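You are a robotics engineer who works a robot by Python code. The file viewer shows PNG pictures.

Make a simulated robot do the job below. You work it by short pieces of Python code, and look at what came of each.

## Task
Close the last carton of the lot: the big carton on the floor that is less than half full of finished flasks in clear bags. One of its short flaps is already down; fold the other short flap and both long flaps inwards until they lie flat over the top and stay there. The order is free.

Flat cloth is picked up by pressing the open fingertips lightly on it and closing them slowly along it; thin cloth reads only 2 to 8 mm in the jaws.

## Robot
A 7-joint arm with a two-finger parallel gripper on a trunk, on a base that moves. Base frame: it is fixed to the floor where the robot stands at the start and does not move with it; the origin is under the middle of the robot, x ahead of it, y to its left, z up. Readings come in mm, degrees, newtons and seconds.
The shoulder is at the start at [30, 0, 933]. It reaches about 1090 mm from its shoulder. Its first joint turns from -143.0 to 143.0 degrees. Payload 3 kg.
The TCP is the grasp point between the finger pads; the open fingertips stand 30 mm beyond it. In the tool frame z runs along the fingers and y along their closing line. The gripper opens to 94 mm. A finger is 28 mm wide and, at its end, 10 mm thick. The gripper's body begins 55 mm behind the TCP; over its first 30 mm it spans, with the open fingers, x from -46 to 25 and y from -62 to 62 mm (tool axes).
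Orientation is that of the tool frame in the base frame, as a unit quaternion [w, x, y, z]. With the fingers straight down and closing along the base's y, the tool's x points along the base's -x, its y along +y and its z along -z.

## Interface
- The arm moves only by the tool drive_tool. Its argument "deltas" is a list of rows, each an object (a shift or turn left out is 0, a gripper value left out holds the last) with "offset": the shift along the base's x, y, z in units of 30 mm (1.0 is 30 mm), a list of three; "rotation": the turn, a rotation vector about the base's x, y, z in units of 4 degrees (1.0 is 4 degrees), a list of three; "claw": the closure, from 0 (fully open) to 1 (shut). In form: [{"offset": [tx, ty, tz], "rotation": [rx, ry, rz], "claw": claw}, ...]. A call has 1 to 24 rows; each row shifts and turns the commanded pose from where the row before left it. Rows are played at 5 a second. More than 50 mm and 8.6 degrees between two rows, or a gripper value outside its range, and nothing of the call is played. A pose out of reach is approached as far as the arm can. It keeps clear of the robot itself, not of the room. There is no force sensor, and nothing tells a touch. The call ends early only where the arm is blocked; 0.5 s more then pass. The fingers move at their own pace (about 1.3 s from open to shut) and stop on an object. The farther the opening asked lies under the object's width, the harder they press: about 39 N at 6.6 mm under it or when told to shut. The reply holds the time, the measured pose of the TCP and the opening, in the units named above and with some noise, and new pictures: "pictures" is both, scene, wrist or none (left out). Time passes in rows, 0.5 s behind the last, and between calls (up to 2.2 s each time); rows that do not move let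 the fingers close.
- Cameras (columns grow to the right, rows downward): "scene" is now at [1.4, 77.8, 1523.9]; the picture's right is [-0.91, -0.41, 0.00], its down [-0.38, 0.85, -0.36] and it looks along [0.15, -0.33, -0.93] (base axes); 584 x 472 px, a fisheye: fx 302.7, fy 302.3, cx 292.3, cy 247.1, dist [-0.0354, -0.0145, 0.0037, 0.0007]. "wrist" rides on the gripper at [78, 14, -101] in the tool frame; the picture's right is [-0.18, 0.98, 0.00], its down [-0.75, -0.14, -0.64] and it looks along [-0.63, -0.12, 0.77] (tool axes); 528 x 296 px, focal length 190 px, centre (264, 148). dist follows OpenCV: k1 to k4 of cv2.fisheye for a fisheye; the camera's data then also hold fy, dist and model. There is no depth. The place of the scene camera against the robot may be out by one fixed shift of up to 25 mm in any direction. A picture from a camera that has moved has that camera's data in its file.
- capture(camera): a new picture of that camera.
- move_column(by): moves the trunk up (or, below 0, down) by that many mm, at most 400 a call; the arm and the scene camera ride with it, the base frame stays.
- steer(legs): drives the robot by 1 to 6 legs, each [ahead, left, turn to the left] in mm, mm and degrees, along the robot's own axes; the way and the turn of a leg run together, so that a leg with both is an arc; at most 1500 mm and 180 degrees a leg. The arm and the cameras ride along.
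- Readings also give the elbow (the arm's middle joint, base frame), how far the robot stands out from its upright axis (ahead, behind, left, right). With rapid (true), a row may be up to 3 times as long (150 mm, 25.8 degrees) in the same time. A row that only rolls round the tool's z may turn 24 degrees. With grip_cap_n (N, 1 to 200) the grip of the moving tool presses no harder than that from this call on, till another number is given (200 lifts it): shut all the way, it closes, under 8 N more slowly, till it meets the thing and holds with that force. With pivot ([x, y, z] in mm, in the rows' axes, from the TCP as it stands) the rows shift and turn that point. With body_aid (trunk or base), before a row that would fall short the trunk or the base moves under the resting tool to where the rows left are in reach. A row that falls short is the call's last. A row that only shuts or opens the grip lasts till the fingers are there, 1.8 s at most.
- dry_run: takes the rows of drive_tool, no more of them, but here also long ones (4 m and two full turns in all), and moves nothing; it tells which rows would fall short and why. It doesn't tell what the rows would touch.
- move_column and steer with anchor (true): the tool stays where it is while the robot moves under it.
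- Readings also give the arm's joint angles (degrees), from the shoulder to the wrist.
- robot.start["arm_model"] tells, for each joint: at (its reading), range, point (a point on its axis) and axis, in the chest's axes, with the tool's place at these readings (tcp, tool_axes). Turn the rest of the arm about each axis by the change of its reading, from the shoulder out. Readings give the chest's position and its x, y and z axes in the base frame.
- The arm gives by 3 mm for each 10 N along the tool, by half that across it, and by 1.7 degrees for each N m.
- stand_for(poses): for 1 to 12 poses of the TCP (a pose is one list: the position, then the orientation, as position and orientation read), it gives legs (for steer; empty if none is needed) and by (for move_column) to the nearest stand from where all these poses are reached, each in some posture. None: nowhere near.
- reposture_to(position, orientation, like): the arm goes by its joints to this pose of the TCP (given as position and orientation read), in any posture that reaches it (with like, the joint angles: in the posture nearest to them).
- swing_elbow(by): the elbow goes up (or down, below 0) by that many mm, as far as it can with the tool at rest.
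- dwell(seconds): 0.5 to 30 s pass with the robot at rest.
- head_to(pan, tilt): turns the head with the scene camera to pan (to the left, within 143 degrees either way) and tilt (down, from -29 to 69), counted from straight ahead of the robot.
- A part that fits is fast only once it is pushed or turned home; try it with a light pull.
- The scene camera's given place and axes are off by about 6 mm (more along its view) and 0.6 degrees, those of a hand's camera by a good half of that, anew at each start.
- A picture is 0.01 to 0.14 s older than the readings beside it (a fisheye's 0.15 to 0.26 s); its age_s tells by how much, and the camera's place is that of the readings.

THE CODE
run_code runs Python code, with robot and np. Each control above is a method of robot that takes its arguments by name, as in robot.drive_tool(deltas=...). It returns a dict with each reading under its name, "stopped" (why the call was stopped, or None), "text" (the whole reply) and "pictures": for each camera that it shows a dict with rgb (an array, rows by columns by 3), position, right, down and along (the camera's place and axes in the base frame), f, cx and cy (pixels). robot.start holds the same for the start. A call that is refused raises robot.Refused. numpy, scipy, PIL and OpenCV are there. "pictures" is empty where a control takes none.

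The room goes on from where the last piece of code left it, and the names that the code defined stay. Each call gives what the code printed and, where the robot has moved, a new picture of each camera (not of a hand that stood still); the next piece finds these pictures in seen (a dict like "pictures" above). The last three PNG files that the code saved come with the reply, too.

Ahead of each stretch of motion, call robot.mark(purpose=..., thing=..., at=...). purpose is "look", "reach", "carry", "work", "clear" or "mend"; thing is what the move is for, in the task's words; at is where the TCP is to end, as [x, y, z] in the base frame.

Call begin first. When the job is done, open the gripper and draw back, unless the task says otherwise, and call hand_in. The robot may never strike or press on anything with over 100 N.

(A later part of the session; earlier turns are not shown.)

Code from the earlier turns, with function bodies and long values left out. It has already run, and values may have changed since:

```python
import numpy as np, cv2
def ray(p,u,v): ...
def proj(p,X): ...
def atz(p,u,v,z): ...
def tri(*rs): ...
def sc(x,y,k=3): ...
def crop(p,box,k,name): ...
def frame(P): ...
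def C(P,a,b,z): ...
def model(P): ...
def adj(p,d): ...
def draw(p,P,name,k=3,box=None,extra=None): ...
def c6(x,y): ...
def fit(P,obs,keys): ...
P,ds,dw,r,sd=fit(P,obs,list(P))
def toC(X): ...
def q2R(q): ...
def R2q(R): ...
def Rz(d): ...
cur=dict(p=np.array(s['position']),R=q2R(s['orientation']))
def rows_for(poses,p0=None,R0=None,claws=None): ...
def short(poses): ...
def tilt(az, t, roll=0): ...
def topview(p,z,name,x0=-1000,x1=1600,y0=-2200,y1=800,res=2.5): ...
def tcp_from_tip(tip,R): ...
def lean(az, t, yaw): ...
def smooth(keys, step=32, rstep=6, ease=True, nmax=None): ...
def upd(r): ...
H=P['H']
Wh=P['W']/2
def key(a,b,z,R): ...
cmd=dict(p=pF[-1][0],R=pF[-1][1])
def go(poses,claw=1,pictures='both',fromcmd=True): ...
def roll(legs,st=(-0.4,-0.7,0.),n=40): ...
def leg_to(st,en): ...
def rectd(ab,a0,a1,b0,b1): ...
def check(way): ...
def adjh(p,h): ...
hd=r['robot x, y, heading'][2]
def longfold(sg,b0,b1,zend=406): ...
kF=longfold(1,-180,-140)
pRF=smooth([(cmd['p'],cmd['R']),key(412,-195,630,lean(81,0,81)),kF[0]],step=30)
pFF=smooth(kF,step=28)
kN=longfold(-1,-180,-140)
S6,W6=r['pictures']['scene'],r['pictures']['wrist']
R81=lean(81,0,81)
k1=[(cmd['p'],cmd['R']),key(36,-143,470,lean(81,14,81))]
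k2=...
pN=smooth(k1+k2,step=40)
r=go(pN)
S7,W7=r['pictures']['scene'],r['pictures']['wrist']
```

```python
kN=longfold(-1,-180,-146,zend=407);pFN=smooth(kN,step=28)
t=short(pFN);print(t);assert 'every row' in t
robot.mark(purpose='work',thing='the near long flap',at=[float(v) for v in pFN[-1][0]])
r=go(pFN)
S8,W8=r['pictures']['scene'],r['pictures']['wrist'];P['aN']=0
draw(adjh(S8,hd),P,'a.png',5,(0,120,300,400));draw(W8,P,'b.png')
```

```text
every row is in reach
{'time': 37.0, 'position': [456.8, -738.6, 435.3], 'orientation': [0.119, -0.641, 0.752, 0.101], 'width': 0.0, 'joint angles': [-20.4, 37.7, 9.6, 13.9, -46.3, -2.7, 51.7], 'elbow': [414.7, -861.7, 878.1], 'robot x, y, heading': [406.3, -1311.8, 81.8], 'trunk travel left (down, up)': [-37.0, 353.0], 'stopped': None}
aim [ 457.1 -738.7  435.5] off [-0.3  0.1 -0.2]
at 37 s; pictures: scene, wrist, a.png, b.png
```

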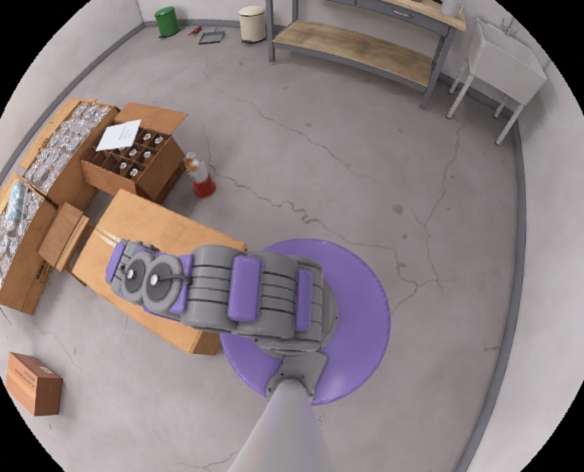

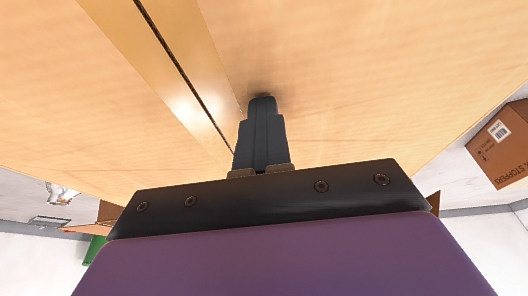

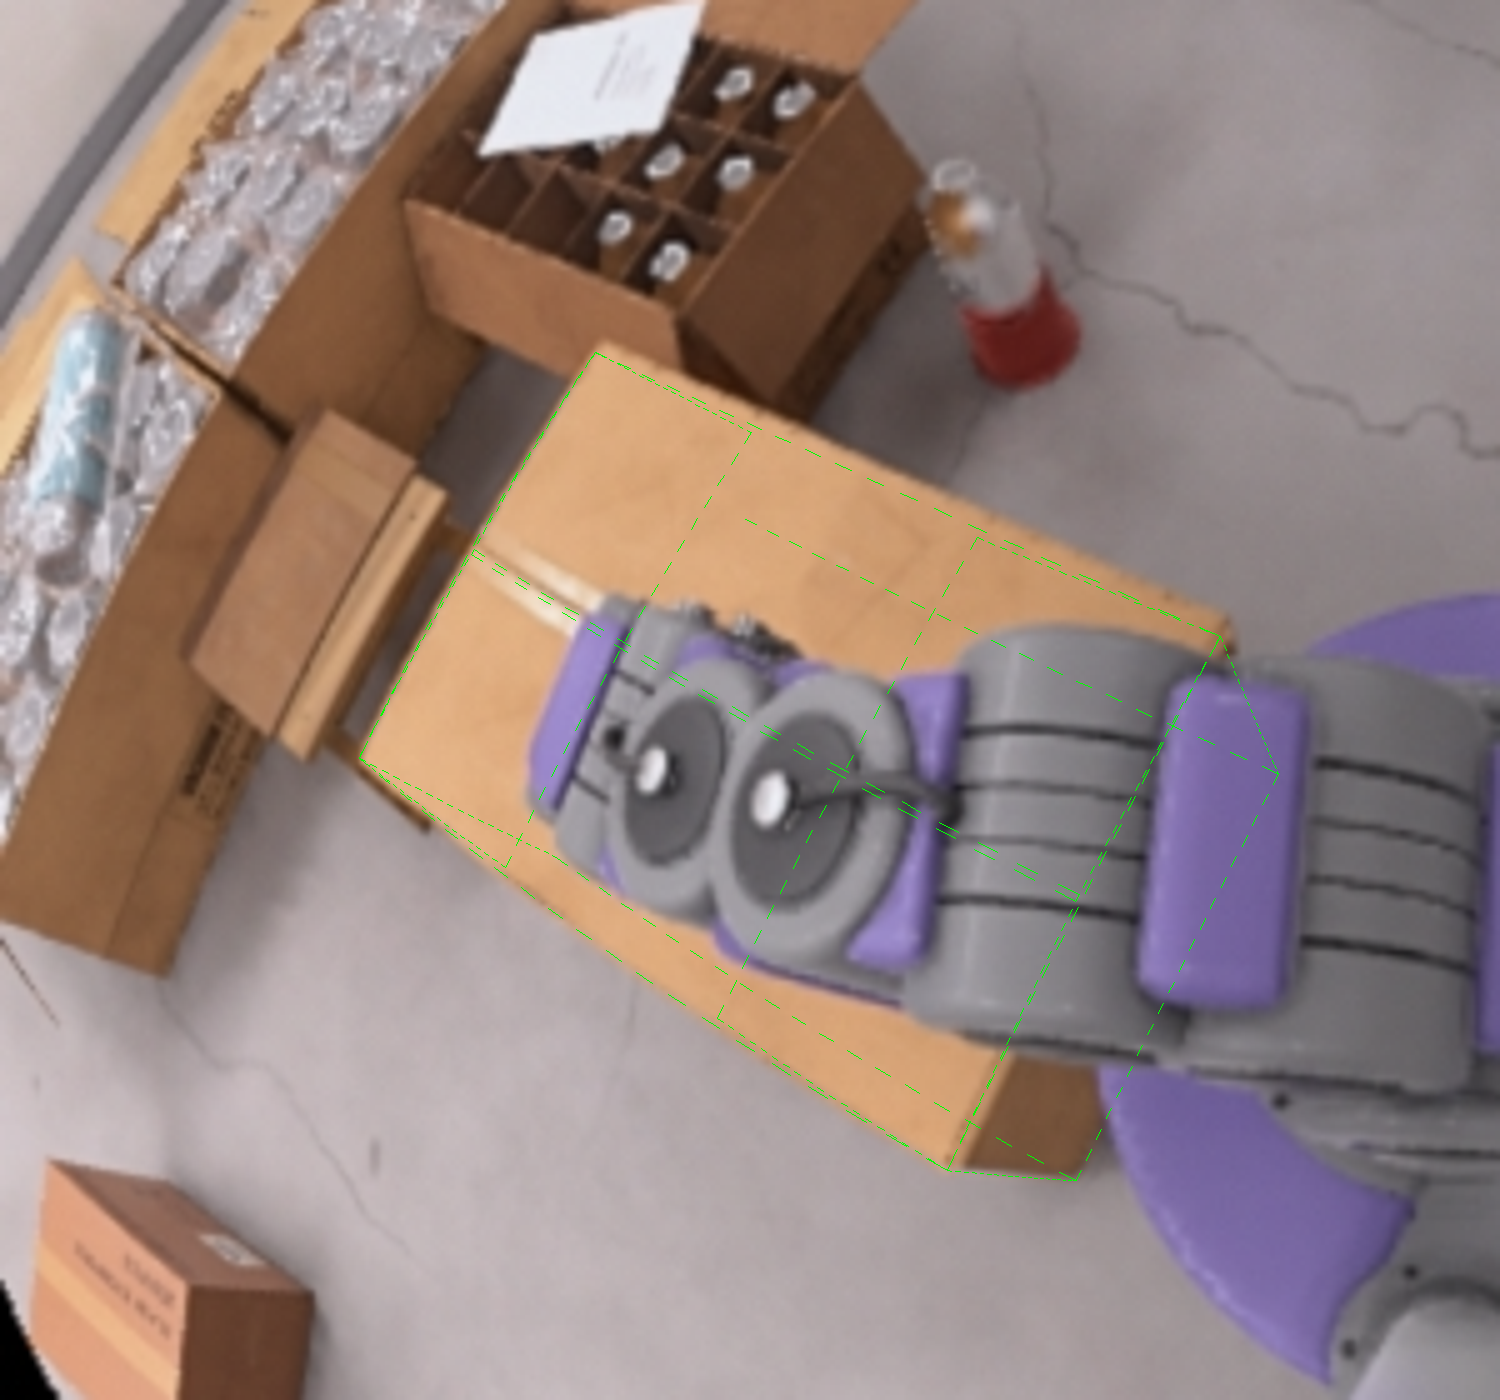

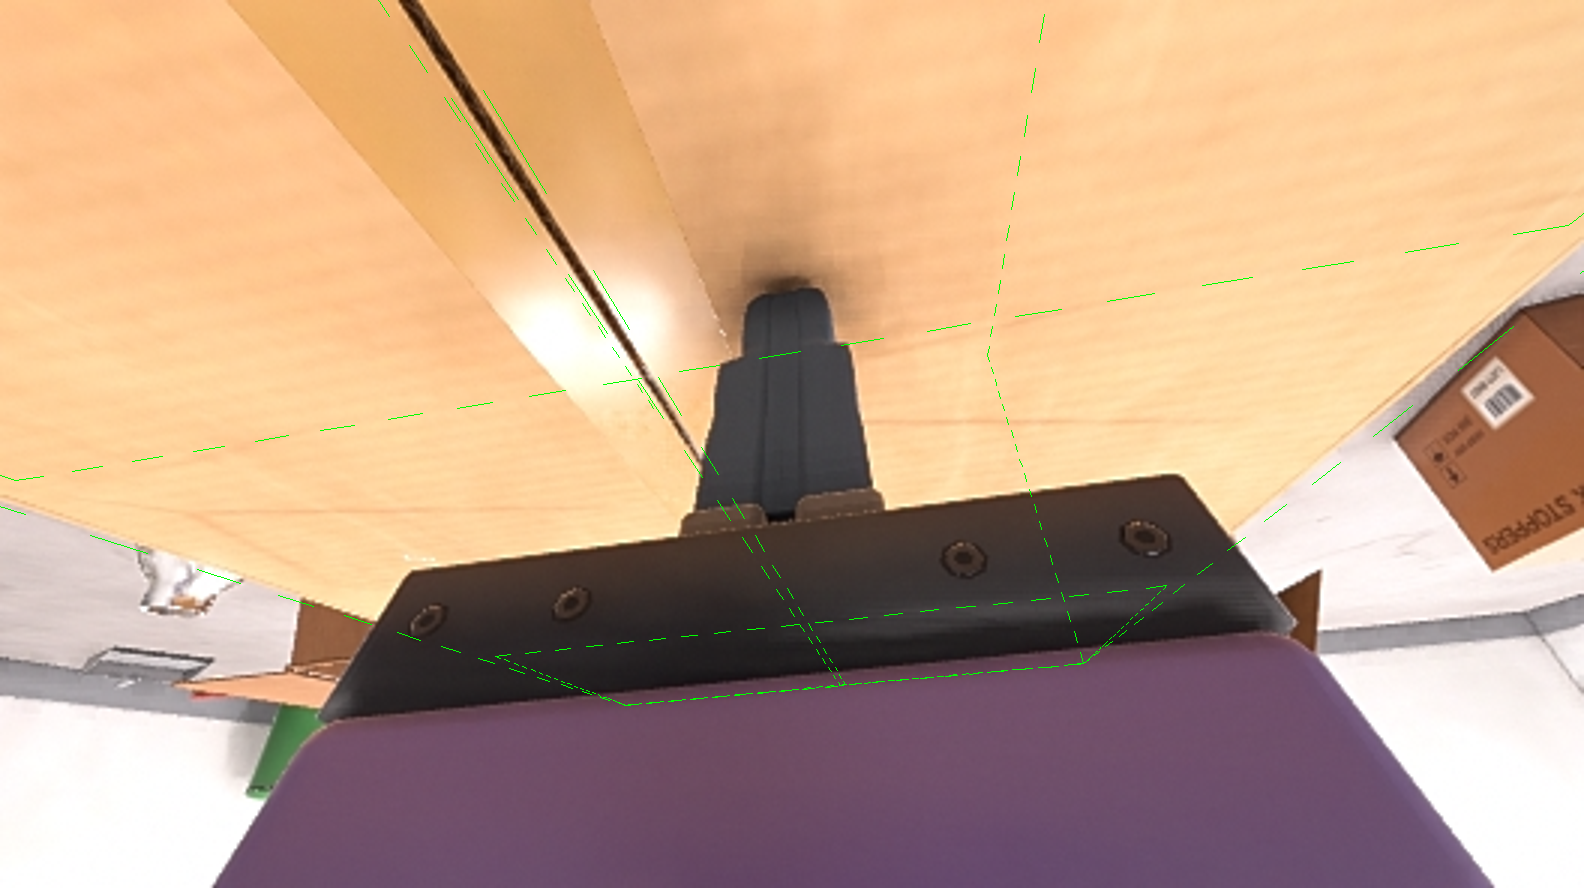

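```python
pE=smooth([(cmd['p'],cmd['R']),key(-42,-155,480,lean(81,14,81)),key(-30,-215,580,lean(81,6,81)),key(-10,-290,650,R81)],step=36)
print(short(pE))
robot.mark(purpose='clear',thing='the closed carton',at=[float(v) for v in pE[-1][0]])
r=robot.drive_tool(deltas=rows_for(pE,cmd['p'],cmd['R'],claws=[1,1]+[0]*(len(pE)-2)),pictures='both');upd(r)
S9,W9=r['pictures']['scene'],r['pictures']['wrist']
draw(adjh(S9,hd),P,'a.png',5,(0,120,300,400));draw(W9,P,'b.png')
```

```text
every row is in reach
{'time': 39.7, 'position': [468.6, -875.1, 678.9], 'orientation': [0.003, -0.648, 0.761, 0.0], 'width': 93.7, 'joint angles': [-19.2, 19.3, 33.7, 27.9, -105.1, 10.1, 63.4], 'elbow': [546.3, -939.0, 1116.0], 'robot x, y, heading': [406.2, -1311.8, 81.8], 'trunk travel left (down, up)': [-36.0, 354.0], 'stopped': None}
at 40 s; pictures: scene, wrist, a.png, b.png
```

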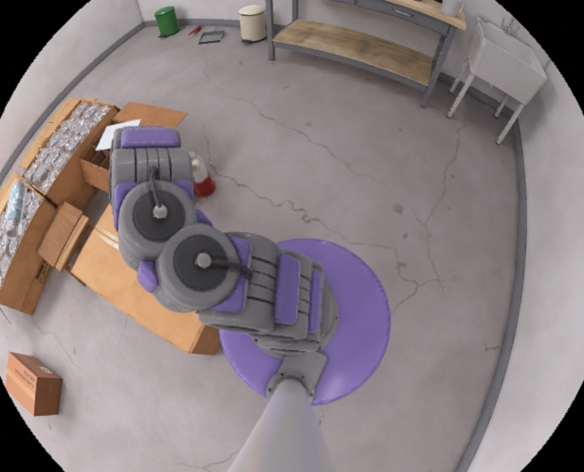

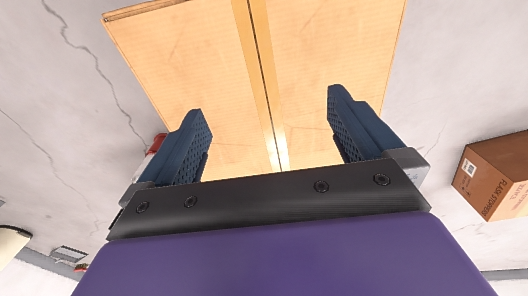

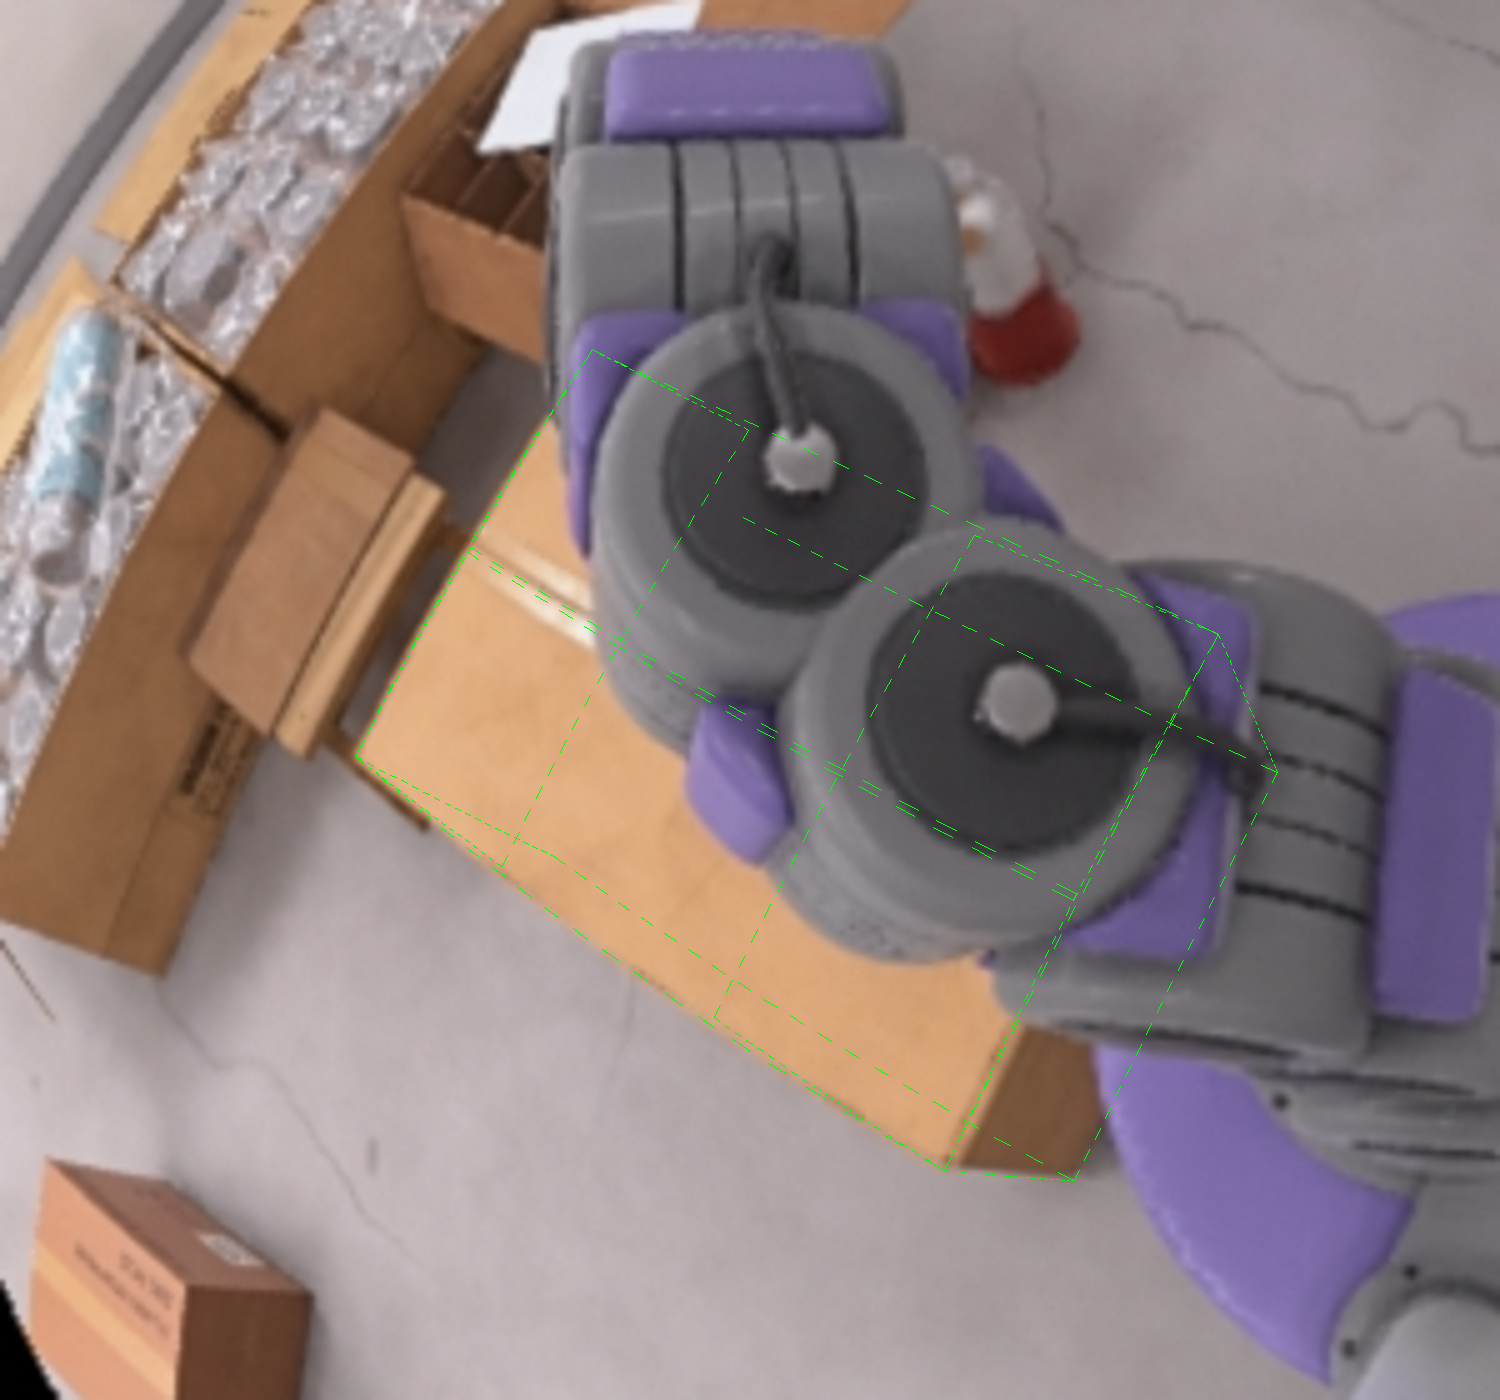

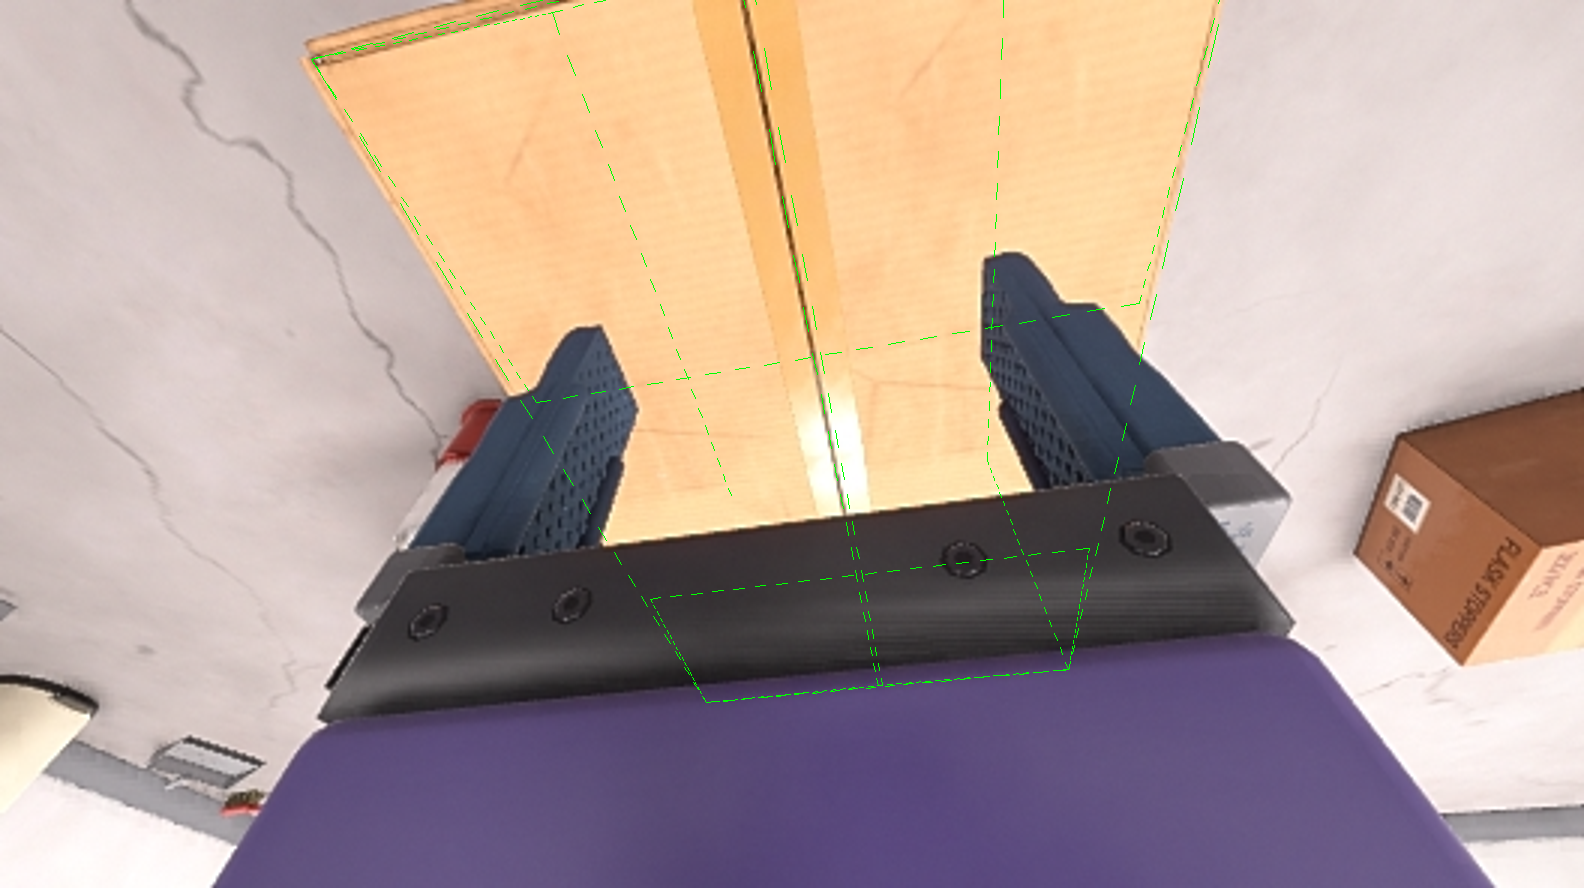

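Request:
hand_in()

```text
Handed in.
```

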